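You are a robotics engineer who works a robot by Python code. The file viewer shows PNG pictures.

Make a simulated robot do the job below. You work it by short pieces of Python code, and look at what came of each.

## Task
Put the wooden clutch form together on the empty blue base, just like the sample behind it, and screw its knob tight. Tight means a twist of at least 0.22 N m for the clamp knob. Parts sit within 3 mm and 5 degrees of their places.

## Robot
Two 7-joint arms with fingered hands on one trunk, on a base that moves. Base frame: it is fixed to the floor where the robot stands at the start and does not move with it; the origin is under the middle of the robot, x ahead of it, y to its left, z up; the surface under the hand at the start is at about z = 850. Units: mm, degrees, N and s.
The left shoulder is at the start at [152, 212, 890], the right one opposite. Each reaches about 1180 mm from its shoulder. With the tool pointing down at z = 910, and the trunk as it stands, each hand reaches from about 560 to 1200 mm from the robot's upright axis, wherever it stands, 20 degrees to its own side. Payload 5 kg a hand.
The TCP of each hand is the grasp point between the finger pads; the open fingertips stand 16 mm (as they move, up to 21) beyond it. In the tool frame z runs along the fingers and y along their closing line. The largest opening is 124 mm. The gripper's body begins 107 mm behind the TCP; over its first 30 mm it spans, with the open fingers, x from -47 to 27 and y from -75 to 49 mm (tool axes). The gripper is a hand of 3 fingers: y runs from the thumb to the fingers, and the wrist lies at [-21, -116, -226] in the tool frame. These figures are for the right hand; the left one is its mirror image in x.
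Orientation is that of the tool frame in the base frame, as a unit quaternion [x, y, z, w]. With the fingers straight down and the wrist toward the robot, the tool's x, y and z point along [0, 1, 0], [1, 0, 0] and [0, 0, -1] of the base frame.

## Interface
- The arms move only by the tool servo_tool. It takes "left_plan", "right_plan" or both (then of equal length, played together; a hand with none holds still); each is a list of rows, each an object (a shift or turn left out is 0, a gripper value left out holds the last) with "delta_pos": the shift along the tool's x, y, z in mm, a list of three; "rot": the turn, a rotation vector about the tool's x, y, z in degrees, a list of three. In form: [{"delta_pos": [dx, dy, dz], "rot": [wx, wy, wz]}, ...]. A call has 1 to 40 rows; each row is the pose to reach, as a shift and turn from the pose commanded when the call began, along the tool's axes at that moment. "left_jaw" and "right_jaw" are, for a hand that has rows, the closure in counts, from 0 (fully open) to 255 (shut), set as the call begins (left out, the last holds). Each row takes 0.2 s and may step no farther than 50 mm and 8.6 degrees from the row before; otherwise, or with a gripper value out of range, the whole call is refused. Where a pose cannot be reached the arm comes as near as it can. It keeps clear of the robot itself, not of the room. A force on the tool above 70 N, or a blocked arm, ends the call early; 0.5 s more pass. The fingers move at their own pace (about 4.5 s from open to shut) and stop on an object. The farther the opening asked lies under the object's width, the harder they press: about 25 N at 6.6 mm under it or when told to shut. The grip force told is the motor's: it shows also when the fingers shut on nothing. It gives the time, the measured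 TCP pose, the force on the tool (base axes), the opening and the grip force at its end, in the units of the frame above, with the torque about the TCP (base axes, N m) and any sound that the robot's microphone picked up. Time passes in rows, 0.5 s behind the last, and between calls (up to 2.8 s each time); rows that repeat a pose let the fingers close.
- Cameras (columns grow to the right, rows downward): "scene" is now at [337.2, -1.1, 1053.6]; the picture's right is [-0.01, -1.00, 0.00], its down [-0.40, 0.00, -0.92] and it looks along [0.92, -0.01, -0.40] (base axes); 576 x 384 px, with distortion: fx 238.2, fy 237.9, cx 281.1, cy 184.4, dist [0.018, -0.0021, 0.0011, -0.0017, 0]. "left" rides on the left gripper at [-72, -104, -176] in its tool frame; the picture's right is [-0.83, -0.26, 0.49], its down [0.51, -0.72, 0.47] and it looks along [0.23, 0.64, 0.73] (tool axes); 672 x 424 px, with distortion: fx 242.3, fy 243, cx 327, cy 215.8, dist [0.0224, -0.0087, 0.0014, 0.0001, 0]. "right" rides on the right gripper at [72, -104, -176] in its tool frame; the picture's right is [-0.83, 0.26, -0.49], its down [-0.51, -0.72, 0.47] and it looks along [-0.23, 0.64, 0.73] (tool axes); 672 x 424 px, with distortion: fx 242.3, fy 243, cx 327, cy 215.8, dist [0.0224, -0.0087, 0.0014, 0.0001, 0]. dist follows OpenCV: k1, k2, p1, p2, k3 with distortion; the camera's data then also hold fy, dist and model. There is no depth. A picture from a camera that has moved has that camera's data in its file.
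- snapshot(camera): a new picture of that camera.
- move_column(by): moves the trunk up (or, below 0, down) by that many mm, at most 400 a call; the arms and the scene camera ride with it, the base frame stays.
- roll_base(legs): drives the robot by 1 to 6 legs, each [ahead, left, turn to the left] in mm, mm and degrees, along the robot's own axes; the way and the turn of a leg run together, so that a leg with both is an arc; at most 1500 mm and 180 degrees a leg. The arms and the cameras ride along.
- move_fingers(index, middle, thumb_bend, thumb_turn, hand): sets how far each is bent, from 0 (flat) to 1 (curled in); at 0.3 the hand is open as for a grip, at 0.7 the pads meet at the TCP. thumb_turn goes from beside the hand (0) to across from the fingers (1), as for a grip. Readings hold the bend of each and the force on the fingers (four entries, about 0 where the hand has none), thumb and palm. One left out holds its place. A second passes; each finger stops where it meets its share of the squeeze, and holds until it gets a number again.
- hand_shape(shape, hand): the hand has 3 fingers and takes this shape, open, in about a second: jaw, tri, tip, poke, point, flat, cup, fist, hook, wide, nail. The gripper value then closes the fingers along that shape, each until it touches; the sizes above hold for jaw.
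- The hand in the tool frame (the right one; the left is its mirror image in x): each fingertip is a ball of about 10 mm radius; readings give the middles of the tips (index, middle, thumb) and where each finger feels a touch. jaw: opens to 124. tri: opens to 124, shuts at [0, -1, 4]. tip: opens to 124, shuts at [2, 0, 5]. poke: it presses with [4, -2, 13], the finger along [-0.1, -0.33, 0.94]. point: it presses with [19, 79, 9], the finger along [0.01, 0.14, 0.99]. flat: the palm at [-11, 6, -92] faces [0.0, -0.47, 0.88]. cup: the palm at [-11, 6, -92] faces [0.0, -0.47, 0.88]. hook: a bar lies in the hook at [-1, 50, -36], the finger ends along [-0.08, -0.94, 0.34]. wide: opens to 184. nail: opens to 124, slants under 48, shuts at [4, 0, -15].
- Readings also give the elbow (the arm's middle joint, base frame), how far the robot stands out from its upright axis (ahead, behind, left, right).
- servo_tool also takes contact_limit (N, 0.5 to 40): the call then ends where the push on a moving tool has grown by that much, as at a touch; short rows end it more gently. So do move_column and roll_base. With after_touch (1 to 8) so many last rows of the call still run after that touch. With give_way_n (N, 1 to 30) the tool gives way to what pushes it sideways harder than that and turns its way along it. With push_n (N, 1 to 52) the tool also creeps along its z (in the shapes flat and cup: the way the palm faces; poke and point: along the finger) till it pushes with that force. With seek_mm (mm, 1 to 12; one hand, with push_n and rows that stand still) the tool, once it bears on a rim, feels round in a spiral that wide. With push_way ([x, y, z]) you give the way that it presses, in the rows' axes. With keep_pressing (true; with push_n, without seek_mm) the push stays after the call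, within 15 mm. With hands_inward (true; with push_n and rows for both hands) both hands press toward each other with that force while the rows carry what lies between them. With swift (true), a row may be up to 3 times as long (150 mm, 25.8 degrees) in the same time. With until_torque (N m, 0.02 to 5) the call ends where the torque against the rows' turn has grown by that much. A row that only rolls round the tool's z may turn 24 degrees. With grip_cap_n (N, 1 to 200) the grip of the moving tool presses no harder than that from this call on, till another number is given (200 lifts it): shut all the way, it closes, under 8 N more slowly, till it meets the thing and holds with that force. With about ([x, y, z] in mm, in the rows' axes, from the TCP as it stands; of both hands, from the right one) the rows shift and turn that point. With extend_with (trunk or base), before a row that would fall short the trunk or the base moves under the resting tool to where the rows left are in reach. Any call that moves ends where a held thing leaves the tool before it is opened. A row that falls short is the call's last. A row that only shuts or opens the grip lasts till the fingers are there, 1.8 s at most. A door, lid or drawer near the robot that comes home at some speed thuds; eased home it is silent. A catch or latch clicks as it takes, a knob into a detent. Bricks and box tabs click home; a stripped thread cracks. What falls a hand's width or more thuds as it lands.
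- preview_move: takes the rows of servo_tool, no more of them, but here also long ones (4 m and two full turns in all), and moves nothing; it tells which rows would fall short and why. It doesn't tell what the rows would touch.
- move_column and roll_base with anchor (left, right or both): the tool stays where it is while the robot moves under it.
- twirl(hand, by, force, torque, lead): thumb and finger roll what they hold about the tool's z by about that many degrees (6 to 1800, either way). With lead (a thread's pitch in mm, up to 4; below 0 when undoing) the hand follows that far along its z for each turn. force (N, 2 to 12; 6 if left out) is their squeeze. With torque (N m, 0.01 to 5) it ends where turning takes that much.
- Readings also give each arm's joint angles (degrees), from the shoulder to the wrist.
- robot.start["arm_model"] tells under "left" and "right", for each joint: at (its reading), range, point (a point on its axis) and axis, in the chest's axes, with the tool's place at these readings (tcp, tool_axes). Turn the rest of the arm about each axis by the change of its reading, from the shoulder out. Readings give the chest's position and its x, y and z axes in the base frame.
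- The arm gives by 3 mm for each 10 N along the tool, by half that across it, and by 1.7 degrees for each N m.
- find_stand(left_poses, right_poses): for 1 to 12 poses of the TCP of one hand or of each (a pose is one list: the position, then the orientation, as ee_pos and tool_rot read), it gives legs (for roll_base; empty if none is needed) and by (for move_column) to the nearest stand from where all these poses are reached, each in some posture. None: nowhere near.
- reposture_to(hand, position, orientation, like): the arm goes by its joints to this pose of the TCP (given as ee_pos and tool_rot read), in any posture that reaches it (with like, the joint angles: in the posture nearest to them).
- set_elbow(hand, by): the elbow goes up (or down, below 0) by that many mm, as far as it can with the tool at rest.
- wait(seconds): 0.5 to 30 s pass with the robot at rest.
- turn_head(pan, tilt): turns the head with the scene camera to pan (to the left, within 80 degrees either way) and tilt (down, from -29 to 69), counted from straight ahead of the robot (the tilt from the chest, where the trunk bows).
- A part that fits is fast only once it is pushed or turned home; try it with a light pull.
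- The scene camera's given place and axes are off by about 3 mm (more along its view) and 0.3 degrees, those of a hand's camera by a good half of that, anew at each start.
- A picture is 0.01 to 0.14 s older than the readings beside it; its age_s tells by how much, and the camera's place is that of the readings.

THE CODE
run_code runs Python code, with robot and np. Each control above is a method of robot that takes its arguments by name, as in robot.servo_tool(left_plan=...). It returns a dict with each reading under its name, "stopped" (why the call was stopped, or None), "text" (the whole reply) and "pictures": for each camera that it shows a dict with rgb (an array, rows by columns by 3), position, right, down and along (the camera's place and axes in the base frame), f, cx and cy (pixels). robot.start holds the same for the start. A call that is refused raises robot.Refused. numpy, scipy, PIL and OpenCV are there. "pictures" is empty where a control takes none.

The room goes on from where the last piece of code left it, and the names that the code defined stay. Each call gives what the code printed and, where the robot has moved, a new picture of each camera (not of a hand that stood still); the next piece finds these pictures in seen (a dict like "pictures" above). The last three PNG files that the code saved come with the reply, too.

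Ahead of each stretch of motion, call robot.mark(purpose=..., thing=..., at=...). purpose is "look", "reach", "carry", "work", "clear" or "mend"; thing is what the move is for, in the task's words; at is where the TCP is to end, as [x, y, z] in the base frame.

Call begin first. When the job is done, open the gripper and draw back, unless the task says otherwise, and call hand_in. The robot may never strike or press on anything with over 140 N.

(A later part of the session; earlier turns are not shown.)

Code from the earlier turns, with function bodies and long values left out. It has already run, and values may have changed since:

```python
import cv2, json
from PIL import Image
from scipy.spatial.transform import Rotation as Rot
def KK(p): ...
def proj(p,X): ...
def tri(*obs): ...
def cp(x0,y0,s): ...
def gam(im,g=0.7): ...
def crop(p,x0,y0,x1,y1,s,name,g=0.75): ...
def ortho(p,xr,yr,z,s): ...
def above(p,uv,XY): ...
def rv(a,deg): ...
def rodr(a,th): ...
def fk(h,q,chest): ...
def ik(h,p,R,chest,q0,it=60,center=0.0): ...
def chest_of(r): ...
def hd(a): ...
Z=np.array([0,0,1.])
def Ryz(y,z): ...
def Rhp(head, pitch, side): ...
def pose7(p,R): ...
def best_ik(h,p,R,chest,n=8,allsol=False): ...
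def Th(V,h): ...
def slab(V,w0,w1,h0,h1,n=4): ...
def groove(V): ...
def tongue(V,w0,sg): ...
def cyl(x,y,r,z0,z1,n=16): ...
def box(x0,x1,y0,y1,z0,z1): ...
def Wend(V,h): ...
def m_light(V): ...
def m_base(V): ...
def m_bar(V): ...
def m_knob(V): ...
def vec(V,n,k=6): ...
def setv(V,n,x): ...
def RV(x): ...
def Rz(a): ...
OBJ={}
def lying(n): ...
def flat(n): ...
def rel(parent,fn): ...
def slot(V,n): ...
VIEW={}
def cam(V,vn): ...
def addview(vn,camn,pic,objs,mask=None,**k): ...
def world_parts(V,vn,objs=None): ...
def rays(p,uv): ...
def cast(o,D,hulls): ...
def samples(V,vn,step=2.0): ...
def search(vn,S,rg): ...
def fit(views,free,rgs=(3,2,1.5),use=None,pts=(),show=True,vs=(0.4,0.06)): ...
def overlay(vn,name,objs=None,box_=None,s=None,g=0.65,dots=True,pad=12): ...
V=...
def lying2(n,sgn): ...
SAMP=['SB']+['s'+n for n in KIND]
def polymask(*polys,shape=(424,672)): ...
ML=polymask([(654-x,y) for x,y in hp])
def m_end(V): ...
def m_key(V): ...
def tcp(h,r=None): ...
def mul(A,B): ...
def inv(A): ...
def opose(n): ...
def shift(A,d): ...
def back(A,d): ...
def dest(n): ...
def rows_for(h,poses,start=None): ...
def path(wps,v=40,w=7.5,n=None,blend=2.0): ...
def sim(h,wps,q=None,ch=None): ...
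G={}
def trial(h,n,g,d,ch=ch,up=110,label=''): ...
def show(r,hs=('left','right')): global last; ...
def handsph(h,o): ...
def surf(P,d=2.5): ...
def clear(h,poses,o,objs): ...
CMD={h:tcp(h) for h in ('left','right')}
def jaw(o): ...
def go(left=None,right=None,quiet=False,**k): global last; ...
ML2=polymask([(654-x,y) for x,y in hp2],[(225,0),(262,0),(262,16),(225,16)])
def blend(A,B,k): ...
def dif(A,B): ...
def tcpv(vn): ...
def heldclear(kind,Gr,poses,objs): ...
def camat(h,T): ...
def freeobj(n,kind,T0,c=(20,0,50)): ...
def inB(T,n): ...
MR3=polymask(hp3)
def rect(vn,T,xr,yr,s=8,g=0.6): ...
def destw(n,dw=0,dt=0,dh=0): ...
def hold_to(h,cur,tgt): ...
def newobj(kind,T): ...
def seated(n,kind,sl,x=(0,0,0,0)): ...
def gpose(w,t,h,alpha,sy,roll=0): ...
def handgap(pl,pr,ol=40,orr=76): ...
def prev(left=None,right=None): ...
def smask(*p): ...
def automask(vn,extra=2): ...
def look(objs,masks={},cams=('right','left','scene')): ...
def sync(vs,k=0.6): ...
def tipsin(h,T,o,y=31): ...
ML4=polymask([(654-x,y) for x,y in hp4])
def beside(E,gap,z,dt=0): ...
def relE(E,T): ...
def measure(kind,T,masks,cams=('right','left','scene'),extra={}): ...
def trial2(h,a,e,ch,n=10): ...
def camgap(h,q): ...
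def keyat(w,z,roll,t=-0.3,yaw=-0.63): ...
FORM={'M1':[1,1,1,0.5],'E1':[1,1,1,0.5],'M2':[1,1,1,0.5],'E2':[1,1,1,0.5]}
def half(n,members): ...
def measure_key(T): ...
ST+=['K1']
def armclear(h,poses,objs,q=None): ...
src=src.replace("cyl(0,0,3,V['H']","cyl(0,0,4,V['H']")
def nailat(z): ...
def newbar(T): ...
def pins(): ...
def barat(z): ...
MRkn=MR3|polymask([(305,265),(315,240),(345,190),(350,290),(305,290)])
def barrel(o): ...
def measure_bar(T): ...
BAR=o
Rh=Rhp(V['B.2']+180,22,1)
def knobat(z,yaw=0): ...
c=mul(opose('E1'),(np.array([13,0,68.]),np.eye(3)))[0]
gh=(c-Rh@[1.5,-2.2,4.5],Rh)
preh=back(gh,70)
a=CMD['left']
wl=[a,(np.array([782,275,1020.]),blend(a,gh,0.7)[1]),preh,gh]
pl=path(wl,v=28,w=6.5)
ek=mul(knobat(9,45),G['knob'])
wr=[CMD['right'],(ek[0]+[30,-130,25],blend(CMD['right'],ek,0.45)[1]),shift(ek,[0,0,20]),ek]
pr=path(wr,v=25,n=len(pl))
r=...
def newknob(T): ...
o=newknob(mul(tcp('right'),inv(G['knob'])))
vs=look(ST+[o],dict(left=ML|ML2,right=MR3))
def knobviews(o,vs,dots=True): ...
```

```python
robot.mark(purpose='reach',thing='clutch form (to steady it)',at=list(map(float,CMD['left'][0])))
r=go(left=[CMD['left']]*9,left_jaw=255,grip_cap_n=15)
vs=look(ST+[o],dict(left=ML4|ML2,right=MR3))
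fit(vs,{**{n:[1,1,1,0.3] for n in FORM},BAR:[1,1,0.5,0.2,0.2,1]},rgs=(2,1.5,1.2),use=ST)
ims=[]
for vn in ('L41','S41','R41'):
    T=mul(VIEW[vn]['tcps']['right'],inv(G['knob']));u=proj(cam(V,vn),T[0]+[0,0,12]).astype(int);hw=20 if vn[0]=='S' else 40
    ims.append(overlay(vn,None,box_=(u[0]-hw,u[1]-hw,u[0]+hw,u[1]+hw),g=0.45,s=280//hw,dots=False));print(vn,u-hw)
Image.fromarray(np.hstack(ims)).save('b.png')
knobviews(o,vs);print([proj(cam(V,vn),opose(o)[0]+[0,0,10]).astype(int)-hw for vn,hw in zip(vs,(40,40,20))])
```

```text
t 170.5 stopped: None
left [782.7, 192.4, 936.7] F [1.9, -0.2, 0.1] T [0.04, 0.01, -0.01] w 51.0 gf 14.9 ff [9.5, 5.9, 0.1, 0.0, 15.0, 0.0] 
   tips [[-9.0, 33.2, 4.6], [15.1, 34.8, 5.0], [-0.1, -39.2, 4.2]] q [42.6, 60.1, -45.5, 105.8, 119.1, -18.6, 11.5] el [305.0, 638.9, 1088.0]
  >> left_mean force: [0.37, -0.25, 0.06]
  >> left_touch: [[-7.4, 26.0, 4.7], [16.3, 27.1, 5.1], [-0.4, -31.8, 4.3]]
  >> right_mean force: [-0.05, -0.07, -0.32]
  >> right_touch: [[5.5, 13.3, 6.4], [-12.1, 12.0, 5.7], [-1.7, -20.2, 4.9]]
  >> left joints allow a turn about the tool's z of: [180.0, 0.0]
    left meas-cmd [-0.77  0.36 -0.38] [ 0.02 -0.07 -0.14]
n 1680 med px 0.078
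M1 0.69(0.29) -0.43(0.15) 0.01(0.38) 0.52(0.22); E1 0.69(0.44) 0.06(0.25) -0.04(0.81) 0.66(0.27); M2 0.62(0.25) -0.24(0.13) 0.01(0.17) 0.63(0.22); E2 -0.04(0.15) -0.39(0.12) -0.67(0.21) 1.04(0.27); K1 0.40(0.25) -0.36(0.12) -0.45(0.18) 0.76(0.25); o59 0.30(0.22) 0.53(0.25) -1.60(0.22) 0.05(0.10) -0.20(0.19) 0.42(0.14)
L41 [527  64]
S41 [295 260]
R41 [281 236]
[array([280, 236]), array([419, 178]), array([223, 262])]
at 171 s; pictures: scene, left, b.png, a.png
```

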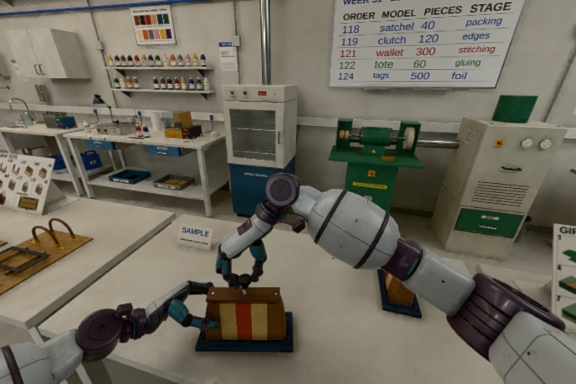

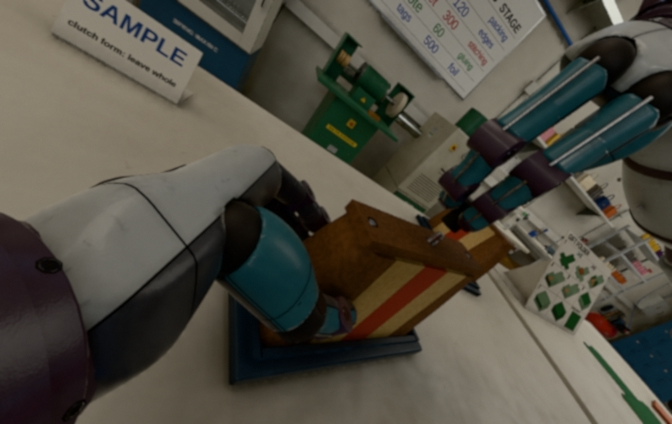

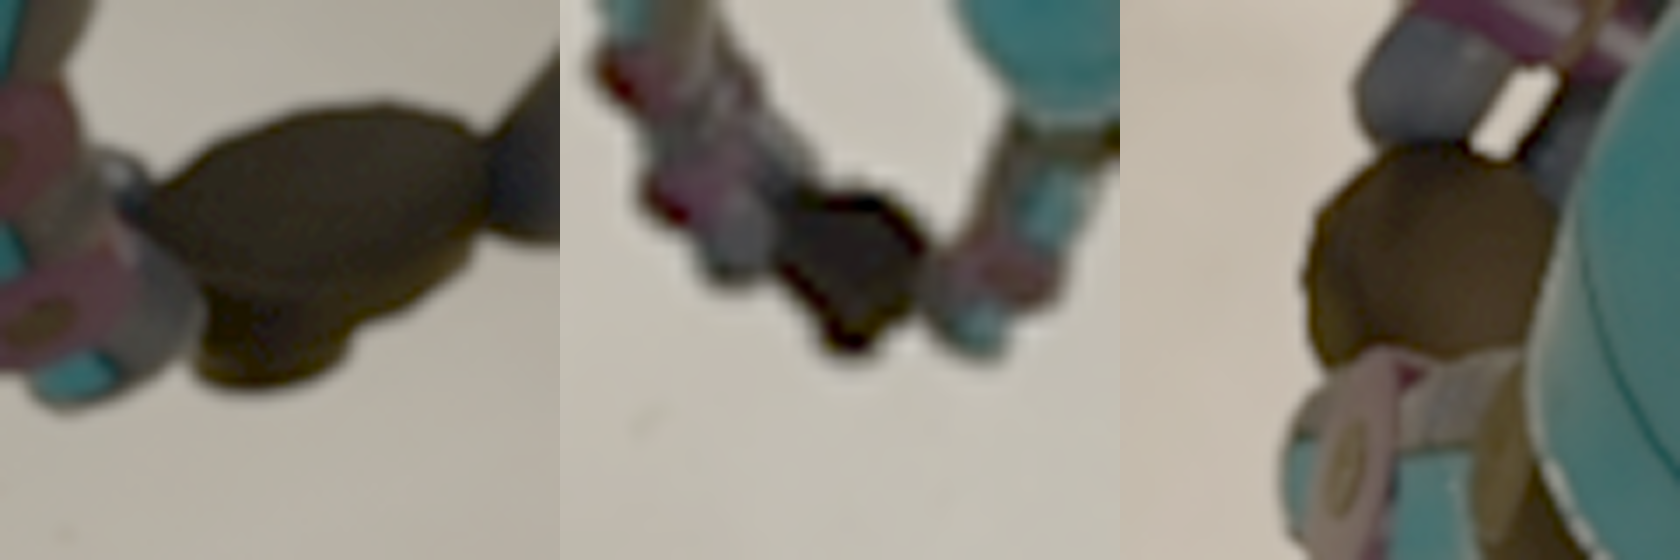

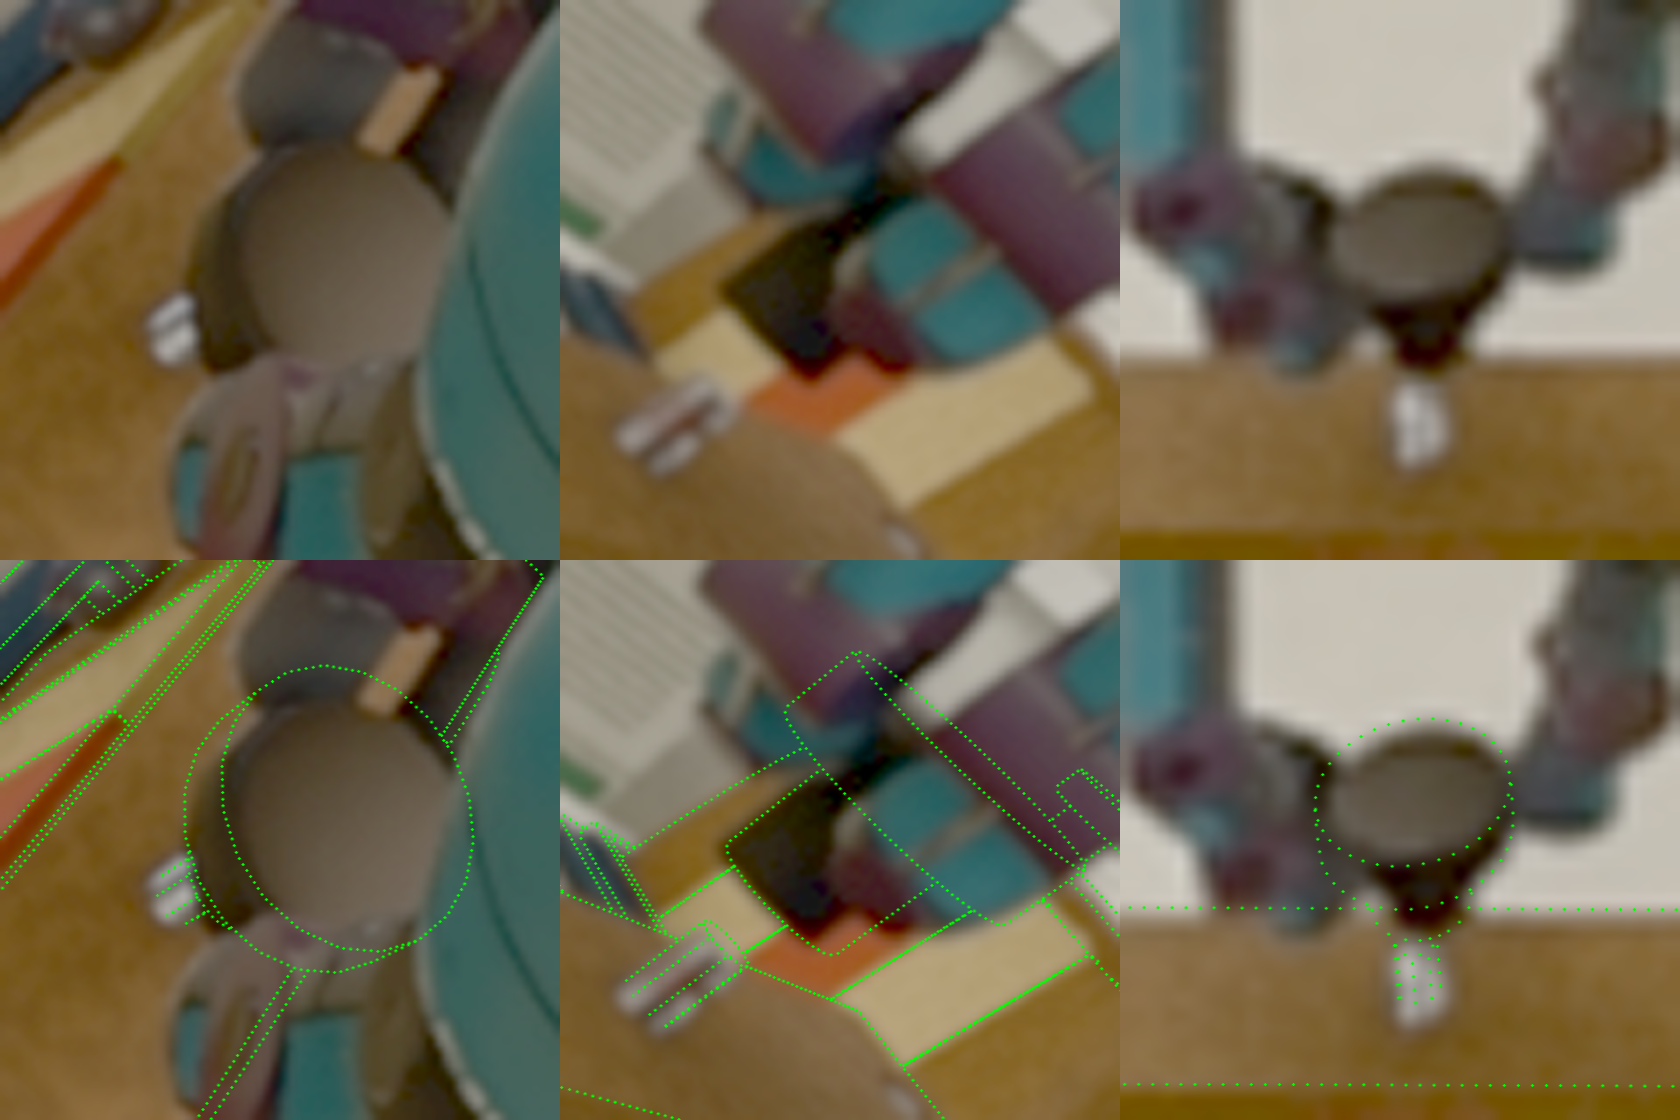

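```python
T0=inv(G['knob']);setv(V,'kn_',np.zeros(6))
def kin(V,v=None):
    x=vec(V,'kn_');c=T0[0]+T0[1]@[0,0,21.5];R=RV(x[3:])@T0[1];return mul(v['tool'] if v else tcpv(vs[0]),(c+x[:3]-R@[0,0,21.5],R))
OBJ['kn_']=('knob',kin)
inc={'L41':((527,64),7,0,[[(165,130),(330,70),(470,90),(470,150),(190,200)],[(190,345),(350,290),(460,235),(490,270),(340,420),(200,420)]]),
'S41':((295,260),14,560,[[(830,160),(900,160),(950,230),(900,240),(830,220)],[(790,290),(900,290),(890,380),(810,380)]]),
'R41':((281,236),7,1120,[[(1380,150),(1390,190),(1340,250),(1340,350),(1280,350),(1280,200)],[(1480,140),(1515,150),(1505,175),(1475,165)]]),
vs[0]:((280,236),7,0,[[(250,150),(265,190),(220,240),(220,280),(170,280),(175,200)],[(365,135),(400,148),(390,172),(358,160)]]),
vs[1]:((419,178),7,560,[[(700,290),(790,210),(805,235),(760,290),(815,340),(835,345),(850,365),(810,400)]]),
vs[2]:((223,262),14,1120,[[(1350,160),(1430,140),(1500,170),(1490,210),(1360,215)],[(1365,320),(1480,285),(1520,285),(1470,360),(1380,360)]])}
kv=[]
for vn,(o0,s,dx,ps) in inc.items():
    v=VIEW[vn];m=np.ones(v['pic']['rgb'].shape[:2],np.uint8)
    for p in ps: cv2.fillPoly(m,[np.round((np.array(p)-[dx,0])/s+o0-0.5).astype(np.int32)],0)
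    addview('k'+vn,v['cam'],v['pic'],['kn_'],m,tool=tcpv('R'+vn[1:]));setv(V,'v_k'+vn,vec(V,'v_'+vn));kv.append('k'+vn)
src=src.replace("def samples(V,vn,step=2.0):","def samples(V,vn,step=None):\n    step=step or STEP");exec(src);STEP=1.0;ISO=1.0
setv(V,'kn_',[-1,-2.5,0.5,0,0,0])
fit(kv,{'kn_':[3,3,2,(0,4),(0,4),0],'kr':0.5,'ks':0.5},rgs=(3,2,1.5,1.2,1.2),vs=None)
STEP=2.0;ISO=2.0
Tk=opose('kn_');print(Tk[0]-knobat(0)[0],Tk[1][:,2],mul(inv(tcpv(vs[0])),Tk)[0])
freeobj(o,'knob',Tk,(0,0,21.5));knobviews(o,vs)
```

```text
n 257 med px 0.116
kn_ -0.62(0.18) -1.66(0.15) 0.74(0.13) -1.60(0.66) -0.20(0.79); kr 17.16(0.13); ks 9.38(0.13)
[ 2.7  -2.53  6.8 ] [ 0.   -0.03  1.  ] [-2.86 -1.44 26.98]
at 171 s; pictures: a.png
```

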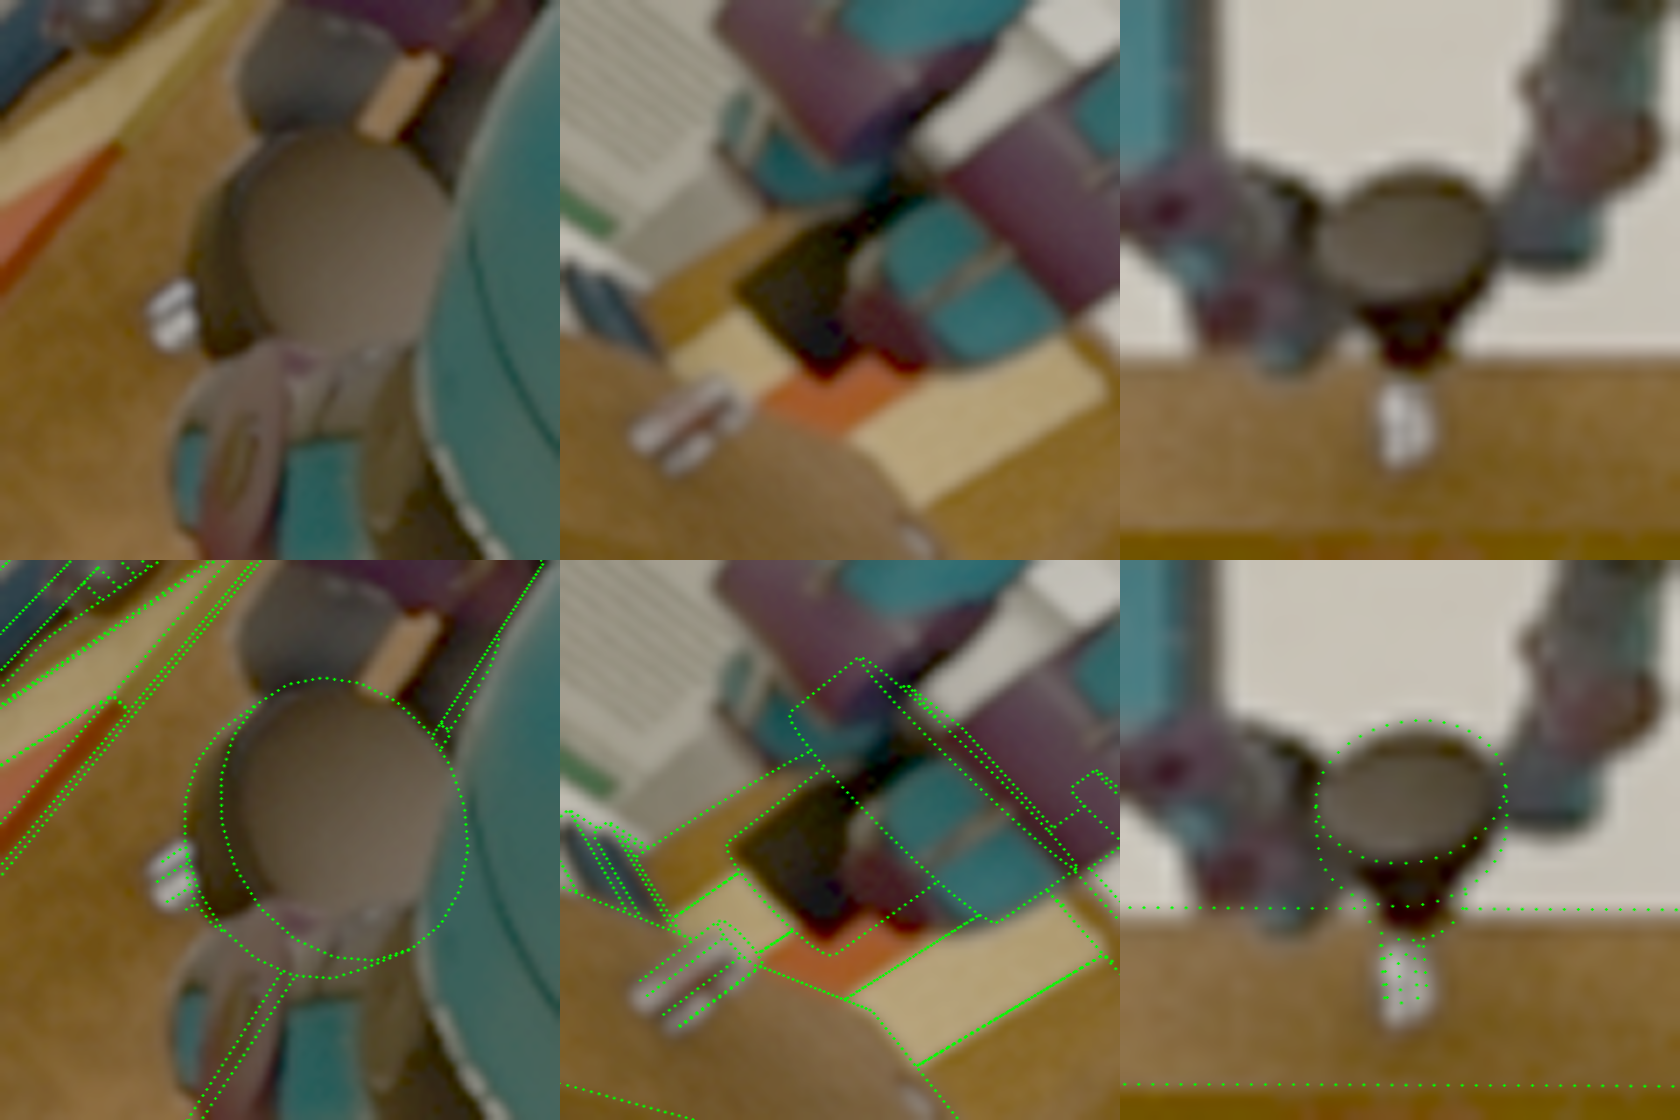

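```python
sync(vs,0.8)
def knob_to(cur,z,dyaw=0,dxy=(0,0)):
    ax=np.cross(cur[1][:,2],Z);Rn=Rz(dyaw)@Rot.from_rotvec(ax).as_matrix()@cur[1]
    return hold_to('right',cur,(knobat(z)[0]+[dxy[0],dxy[1],0],Rn))
robot.mark(purpose='carry',thing='clamp knob',at=list(map(float,knob_to(Tk,-2)[0])))
r=go(right=[knob_to(Tk,z) for z in (5.5,3.8,2.8)])
vs=look(ST,dict(left=ML4|ML2,right=MR3));fit(vs,{},rgs=(2,1.5,1.2))
Tk=opose('kn_');print(Tk[0]-knobat(0)[0],Tk[1][:,2])
o=newknob(Tk)
for vn in vs: VIEW[vn]['objs'].append(o)
knobviews(o,vs)
```

```text
t 171.4 stopped: None
right [774.4, 116.0, 1044.2] F [0.5, 0.9, 0.0] T [0.04, 0.02, 0.02] w 22.1 gf 17.6 ff [11.9, 5.9, 0.0, 0.0, 17.4, 0.2] 
   tips [[7.9, 18.5, 4.5], [-16.3, 19.0, 5.4], [-1.0, -28.2, 4.2]] q [84.6, 22.6, -61.4, 93.8, 91.5, -82.2, -40.7] el [595.6, -340.3, 1144.1]
  >> left_touch: [[-8.1, 26.1, 4.9], [16.0, 26.6, 4.6], [0.0, -31.1, 4.0]]
  >> right_touch: [[5.0, 12.6, 5.9], [-12.4, 12.2, 6.1], [-1.7, -20.4, 4.8]]
  >> right joints allow a turn about the tool's z of: [190.0, -140.0]
    right meas-cmd [-1.51 -0.16  0.48] [-0.02  0.21 -0.03]
n 1616 med px 0.082

[-0.06  0.15  2.49] [ 0. -0.  1.]
at 171 s; pictures: scene, right, a.png
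```

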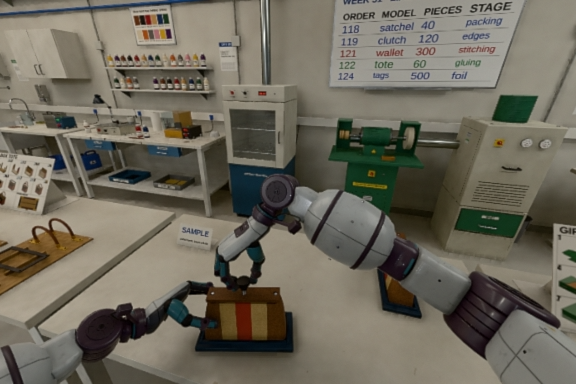

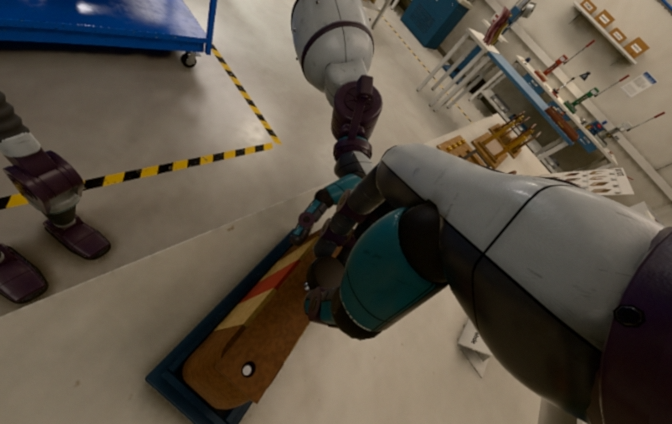

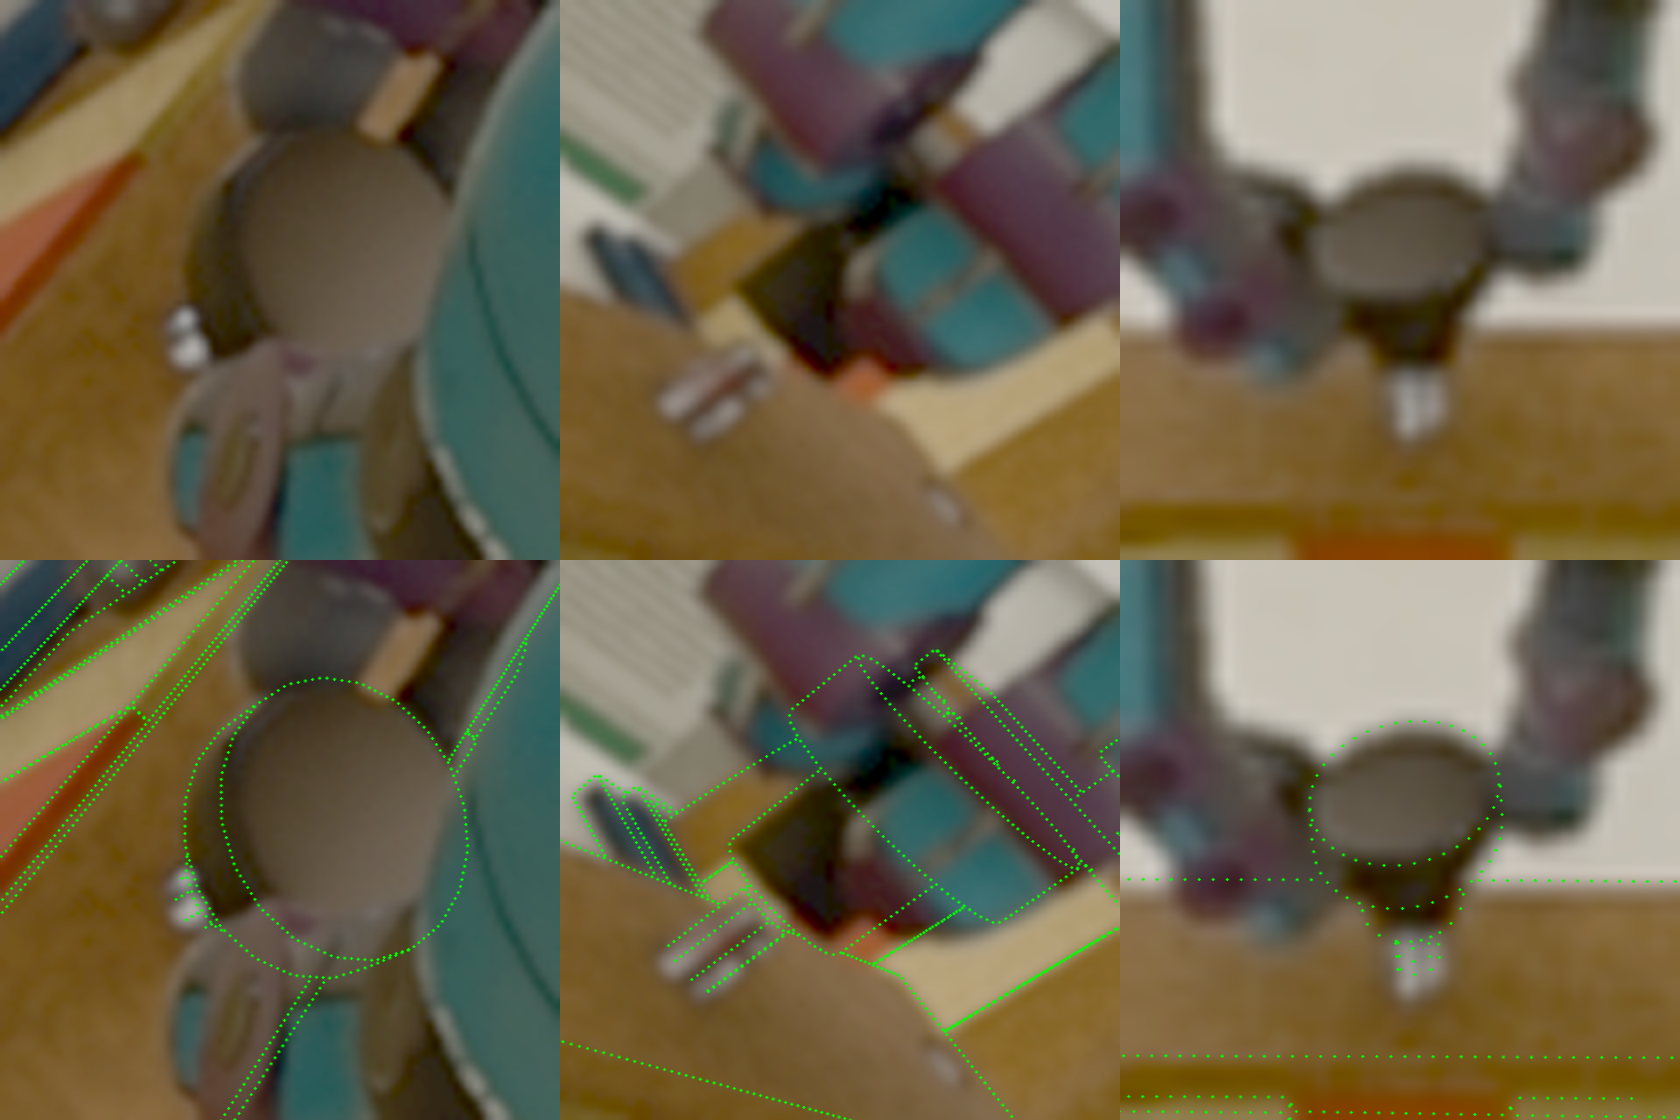

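```python
sync(vs,0.6)
r=go(right=[knob_to(Tk,z) for z in (1.5,0.5,-0.5,-1.5,-2.5,-3.5,-4.5,-5.5,-6.5,-7.5,-8.5,-9.5,-10.5,-11.5)],contact_limit=3)
def kcheck():
    global vs,Tk,o
    vs=look(ST,dict(left=ML4|ML2,right=MR3));fit(vs,{},rgs=(2,1.5,1.2),show=False)
    Tk=opose('kn_');print('knob (if rigid in hand)',Tk[0]-knobat(0)[0],Tk[1][:,2])
    o=newknob(Tk)
    for vn in vs: VIEW[vn]['objs'].append(o)
    knobviews(o,vs)
kcheck()
```

```text
t 174.9 stopped: stopped in row 14 (right hand): the force on the tool changed by as much as was asked; the commanded pose now lies on the row's line, as far along as the tool got
right [774.0, 117.8, 1032.7] F [0.4, -0.8, 0.7] T [-0.01, 0.01, 0.02] w 22.5 gf 21.2 ff [16.3, 6.2, 0.0, 0.0, 20.9, 0.1] 
   tips [[7.9, 18.5, 4.5], [-15.7, 17.7, 3.8], [-1.0, -28.2, 4.2]] q [83.8, 22.6, -61.7, 93.7, 90.9, -81.7, -41.1] el [590.8, -337.5, 1135.3]
  >> left_touch: [[-7.4, 26.0, 5.2], [15.9, 26.5, 4.6], [0.0, -32.4, 4.4]]
  >> right_touch: [[4.6, 11.3, 5.6], [-11.9, 11.7, 5.8], [-1.2, -20.2, 5.1]]
  >> right joints allow a turn about the tool's z of: [190.0, -140.0]
  >> stopped in row 14 (right hand): the force on the tool changed by as much as was asked; the commanded pose now lies on the row's line, as far along as the tool got
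    right meas-cmd [-1.72  1.8   3.11] [0.02 0.3  0.11]
knob (if rigid in hand) [-1.07  1.62 -8.12] [ 0. -0.  1.]
at 175 s; pictures: scene, right, a.png
```

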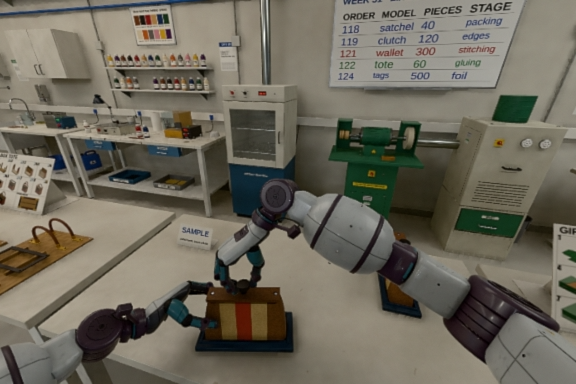

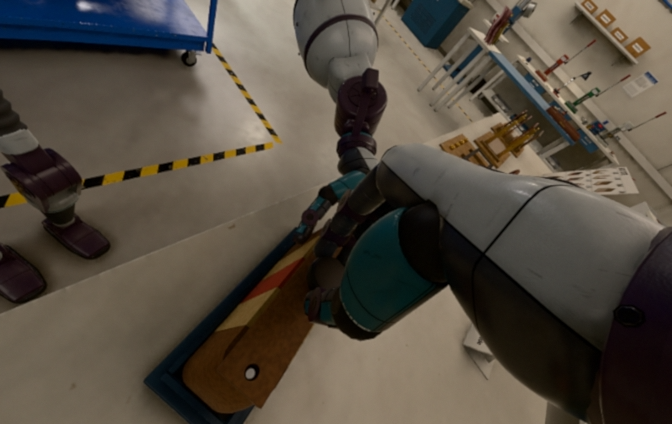

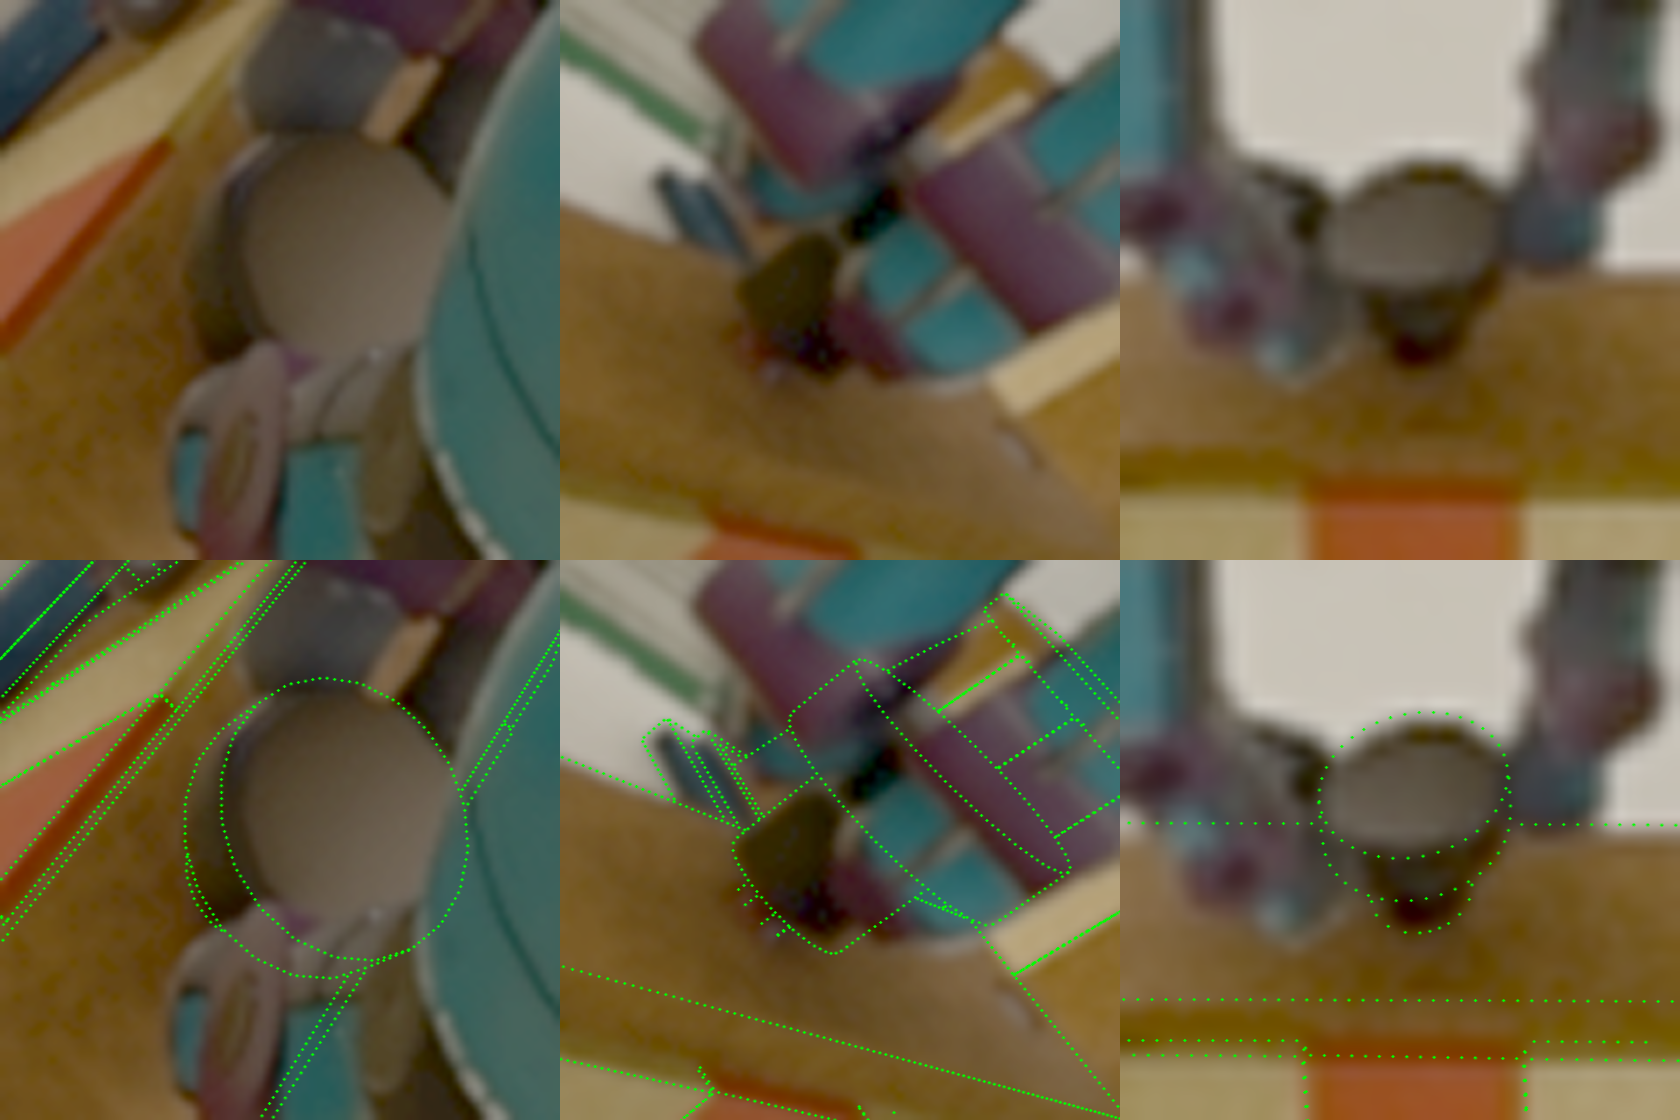

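```python
CMD['right']=blend(tcpv(vs[0]),tcp('right'),0.3)
def turned(T,c,d): R=Rz(-d);return c+R@(T[0]-c),R@T[1]
c=knobat(0)[0];a=shift(CMD['right'],[0.7,-1.0,0])
pr=[turned(a,c,d) for d in np.r_[4,np.arange(12,181,8)]]
robot.mark(purpose='work',thing='clamp knob',at=list(map(float,pr[-1][0])))
if prev(right=pr):
    r=go(right=pr,push_n=3,until_torque=0.3);print(r['left_wrist_force'],r['left_wrist_torque'])
    kcheck()
```

```text
every row is in reach
t 180.0 stopped: None
right [782.7, 111.9, 1032.5] F [-2.6, -1.2, 1.8] T [-0.06, 0.01, 0.02] w 22.1 gf 25.3 ff [19.7, 7.9, 0.1, 0.0, 23.6, 0.0] 
   tips [[7.9, 18.5, 4.5], [-16.0, 17.8, 4.8], [-0.2, -28.5, 3.2]] q [109.1, 8.5, -96.9, 93.4, 75.8, -116.3, 157.8] el [653.3, -220.1, 1312.6]
  >> left_touch: [[-6.0, 26.6, 4.8], [15.6, 27.5, 5.8], [-0.2, -31.7, 4.1]]
  >> right_touch: [[3.9, 12.2, 5.0], [-12.3, 11.8, 4.6], [-1.1, -20.0, 4.3]]
  >> right joints allow a turn about the tool's z of: [10.0, -320.0]
    right meas-cmd [-0.63 -0.66 -0.09] [-0.06 -0.48 -0.03]
[1.7, 1.7, -0.1] [0.01, -0.05, 0.01]
knob (if rigid in hand) [ 1.37 -0.82 -9.3 ] [-0.01  0.    1.  ]
at 180 s; pictures: scene, right, a.png
```

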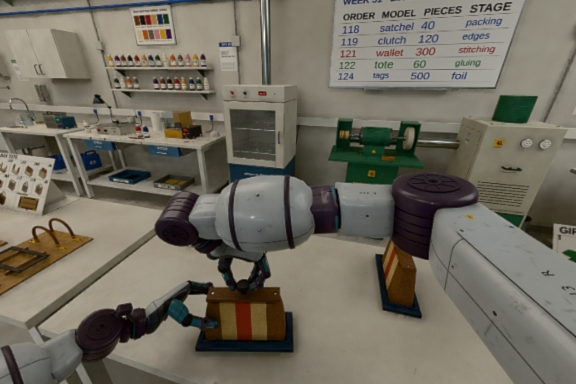

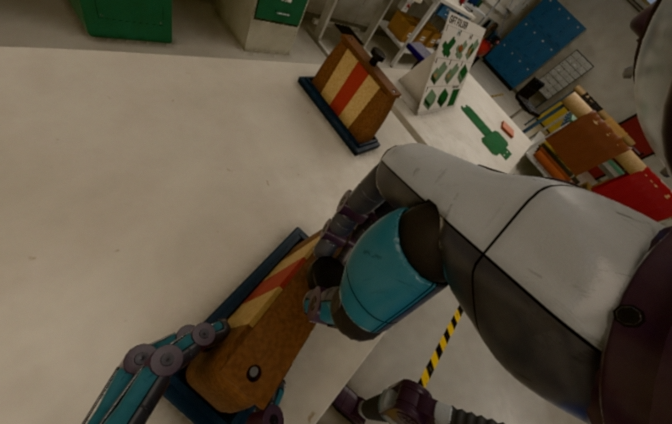

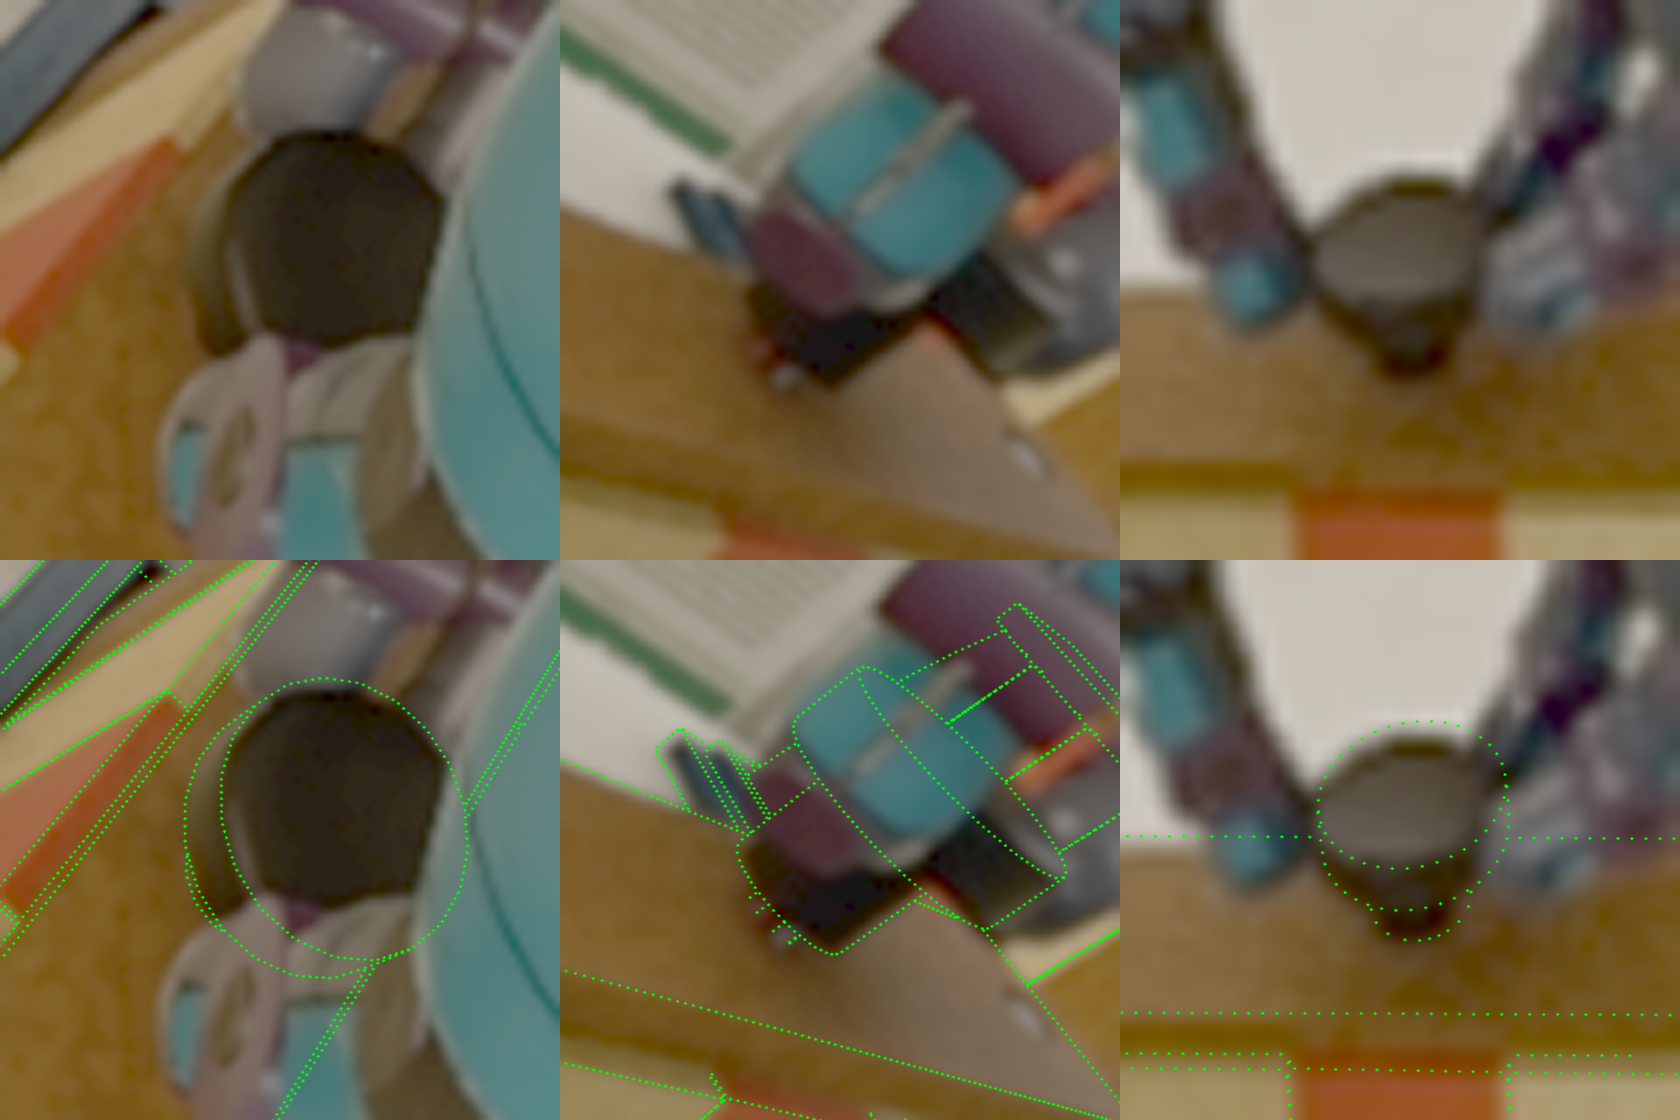

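```python
sync(vs,0.6)
AB=np.array([-2.6,-2.0,5.0])
def gripat(head,z): # z: knob bottom against the stud's top
    R=Ryz(hd(head),-Z);return knobat(z)[0]+[0,0,21.3]-R@AB,R
def heads(h0,h1,step):
    n=int(np.ceil(abs(h1-h0)/step))+1;w=np.r_[0.5,np.ones(n-2),0.5];return h0+(h1-h0)*np.cumsum(w)/w.sum()
def headof(T): return np.degrees(np.arctan2(T[1][1,1],T[1][0,1]))
kz=-9.3;h0=headof(CMD['right']);H1=185
pr=[CMD['right']]*2+[gripat(h0+2,kz)]+[gripat(h,kz) for h in heads(h0+2,H1,18)]
print(h0,len(pr),min(handgap([CMD['left']]*len(pr),pr,52,48)));sim('right',[CMD['right'],gripat(0,kz),gripat(90,kz),gripat(150,kz),gripat(H1,kz)])
if prev(right=pr):
    try: r=go(right=pr,right_jaw=jaw(46))
    except robot.Refused as e: print('refused',e)
```

```text
-75.23376741068842 19 69
1 err 0.0 margin 8 [ 112.   23. -101.  113.   51.  -82.   96.] elbow [ 629. -339. 1332.] wrist [ 666.   96. 1256.]
2 err 0.0 margin 30 [ 94.  30. -77.  99.  93. -63. -26.] elbow [ 595. -390. 1208.] wrist [ 798.    1. 1256.]
3 err 0.0 margin 21 [ 97.  17. -79.  78. 114. -94. -87.] elbow [ 635. -289. 1226.] wrist [ 887.   74. 1256.]
4 err 0.0 margin 9 [ 106.   10.  -93.   72.  120. -106. -120.] elbow [ 653. -229. 1288.] wrist [ 891.  143. 1256.]
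right hand would fall short: row 14, 15, 16, 17, 18, 19 (row 14: joint 3, 7 at its end (1 is at the shoulder); short by 2.0 mm and 133.0 degrees; another posture of the arm reaches the last pose; with extend_with the robot looks for a place from which the rows are in reach)
right fingertips at the last pose, as now bent (base frame): [[760.0, 103.0, 1025.0], [758.0, 127.0, 1026.0], [805.0, 115.0, 1026.0]]
at 180 s; pictures: scene
```

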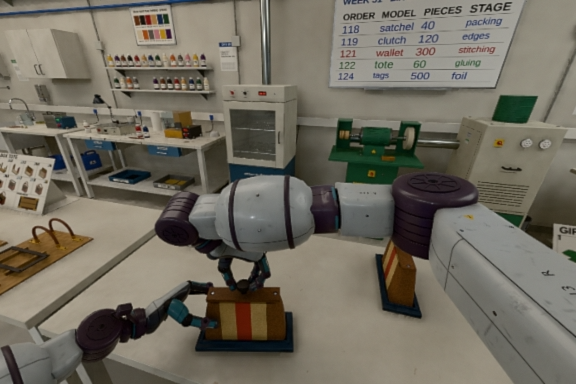

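```python
def rows_for(h,poses,start=None):
    p0,R0=start or tcp(h);out=[];pv=np.zeros(3)
    for p,R in poses:
        v=Rot.from_matrix(R0.T@R).as_rotvec(degrees=True);n=np.linalg.norm(v)
        if n>1e-6: v=min((v,v*(n-360)/n),key=lambda x:np.linalg.norm(x-pv))
        pv=v;out.append(dict(delta_pos=list(map(float,R0.T@(p-p0))),rot=list(map(float,v))))
    return out
H1=175
pr=[CMD['right']]*2+[gripat(h0+2,kz)]+[gripat(h,kz) for h in heads(h0+2,H1,18)]
if prev(right=pr):
    try: r=go(right=pr,right_jaw=jaw(46))
    except robot.Refused as e: print('refused',e)
```

```text
every row is in reach
t 185.3 stopped: None
right [778.5, 112.6, 1030.5] F [-0.1, -0.1, 0.2] T [0.01, 0.0, -0.03] w 45.7 gf 0.0 ff [0.0, 0.0, 0.1, 0.0, 0.0, 0.1] 
   tips [[8.2, 33.1, 5.0], [-15.6, 33.5, 5.4], [0.1, -34.0, 3.8]] q [106.0, 11.5, -92.7, 72.8, 122.0, -100.7, -112.0] el [650.1, -244.5, 1289.7]
  >> left_touch: [[-6.9, 25.5, 5.1], [16.3, 26.3, 6.4], [0.5, -32.1, 3.9]]
  >> right joints allow a turn about the tool's z of: [260.0, -70.0]
    right meas-cmd [ 1.23  0.41 -0.2 ] [ 0.08 -0.08  0.22]
at 185 s; pictures: scene, right
```

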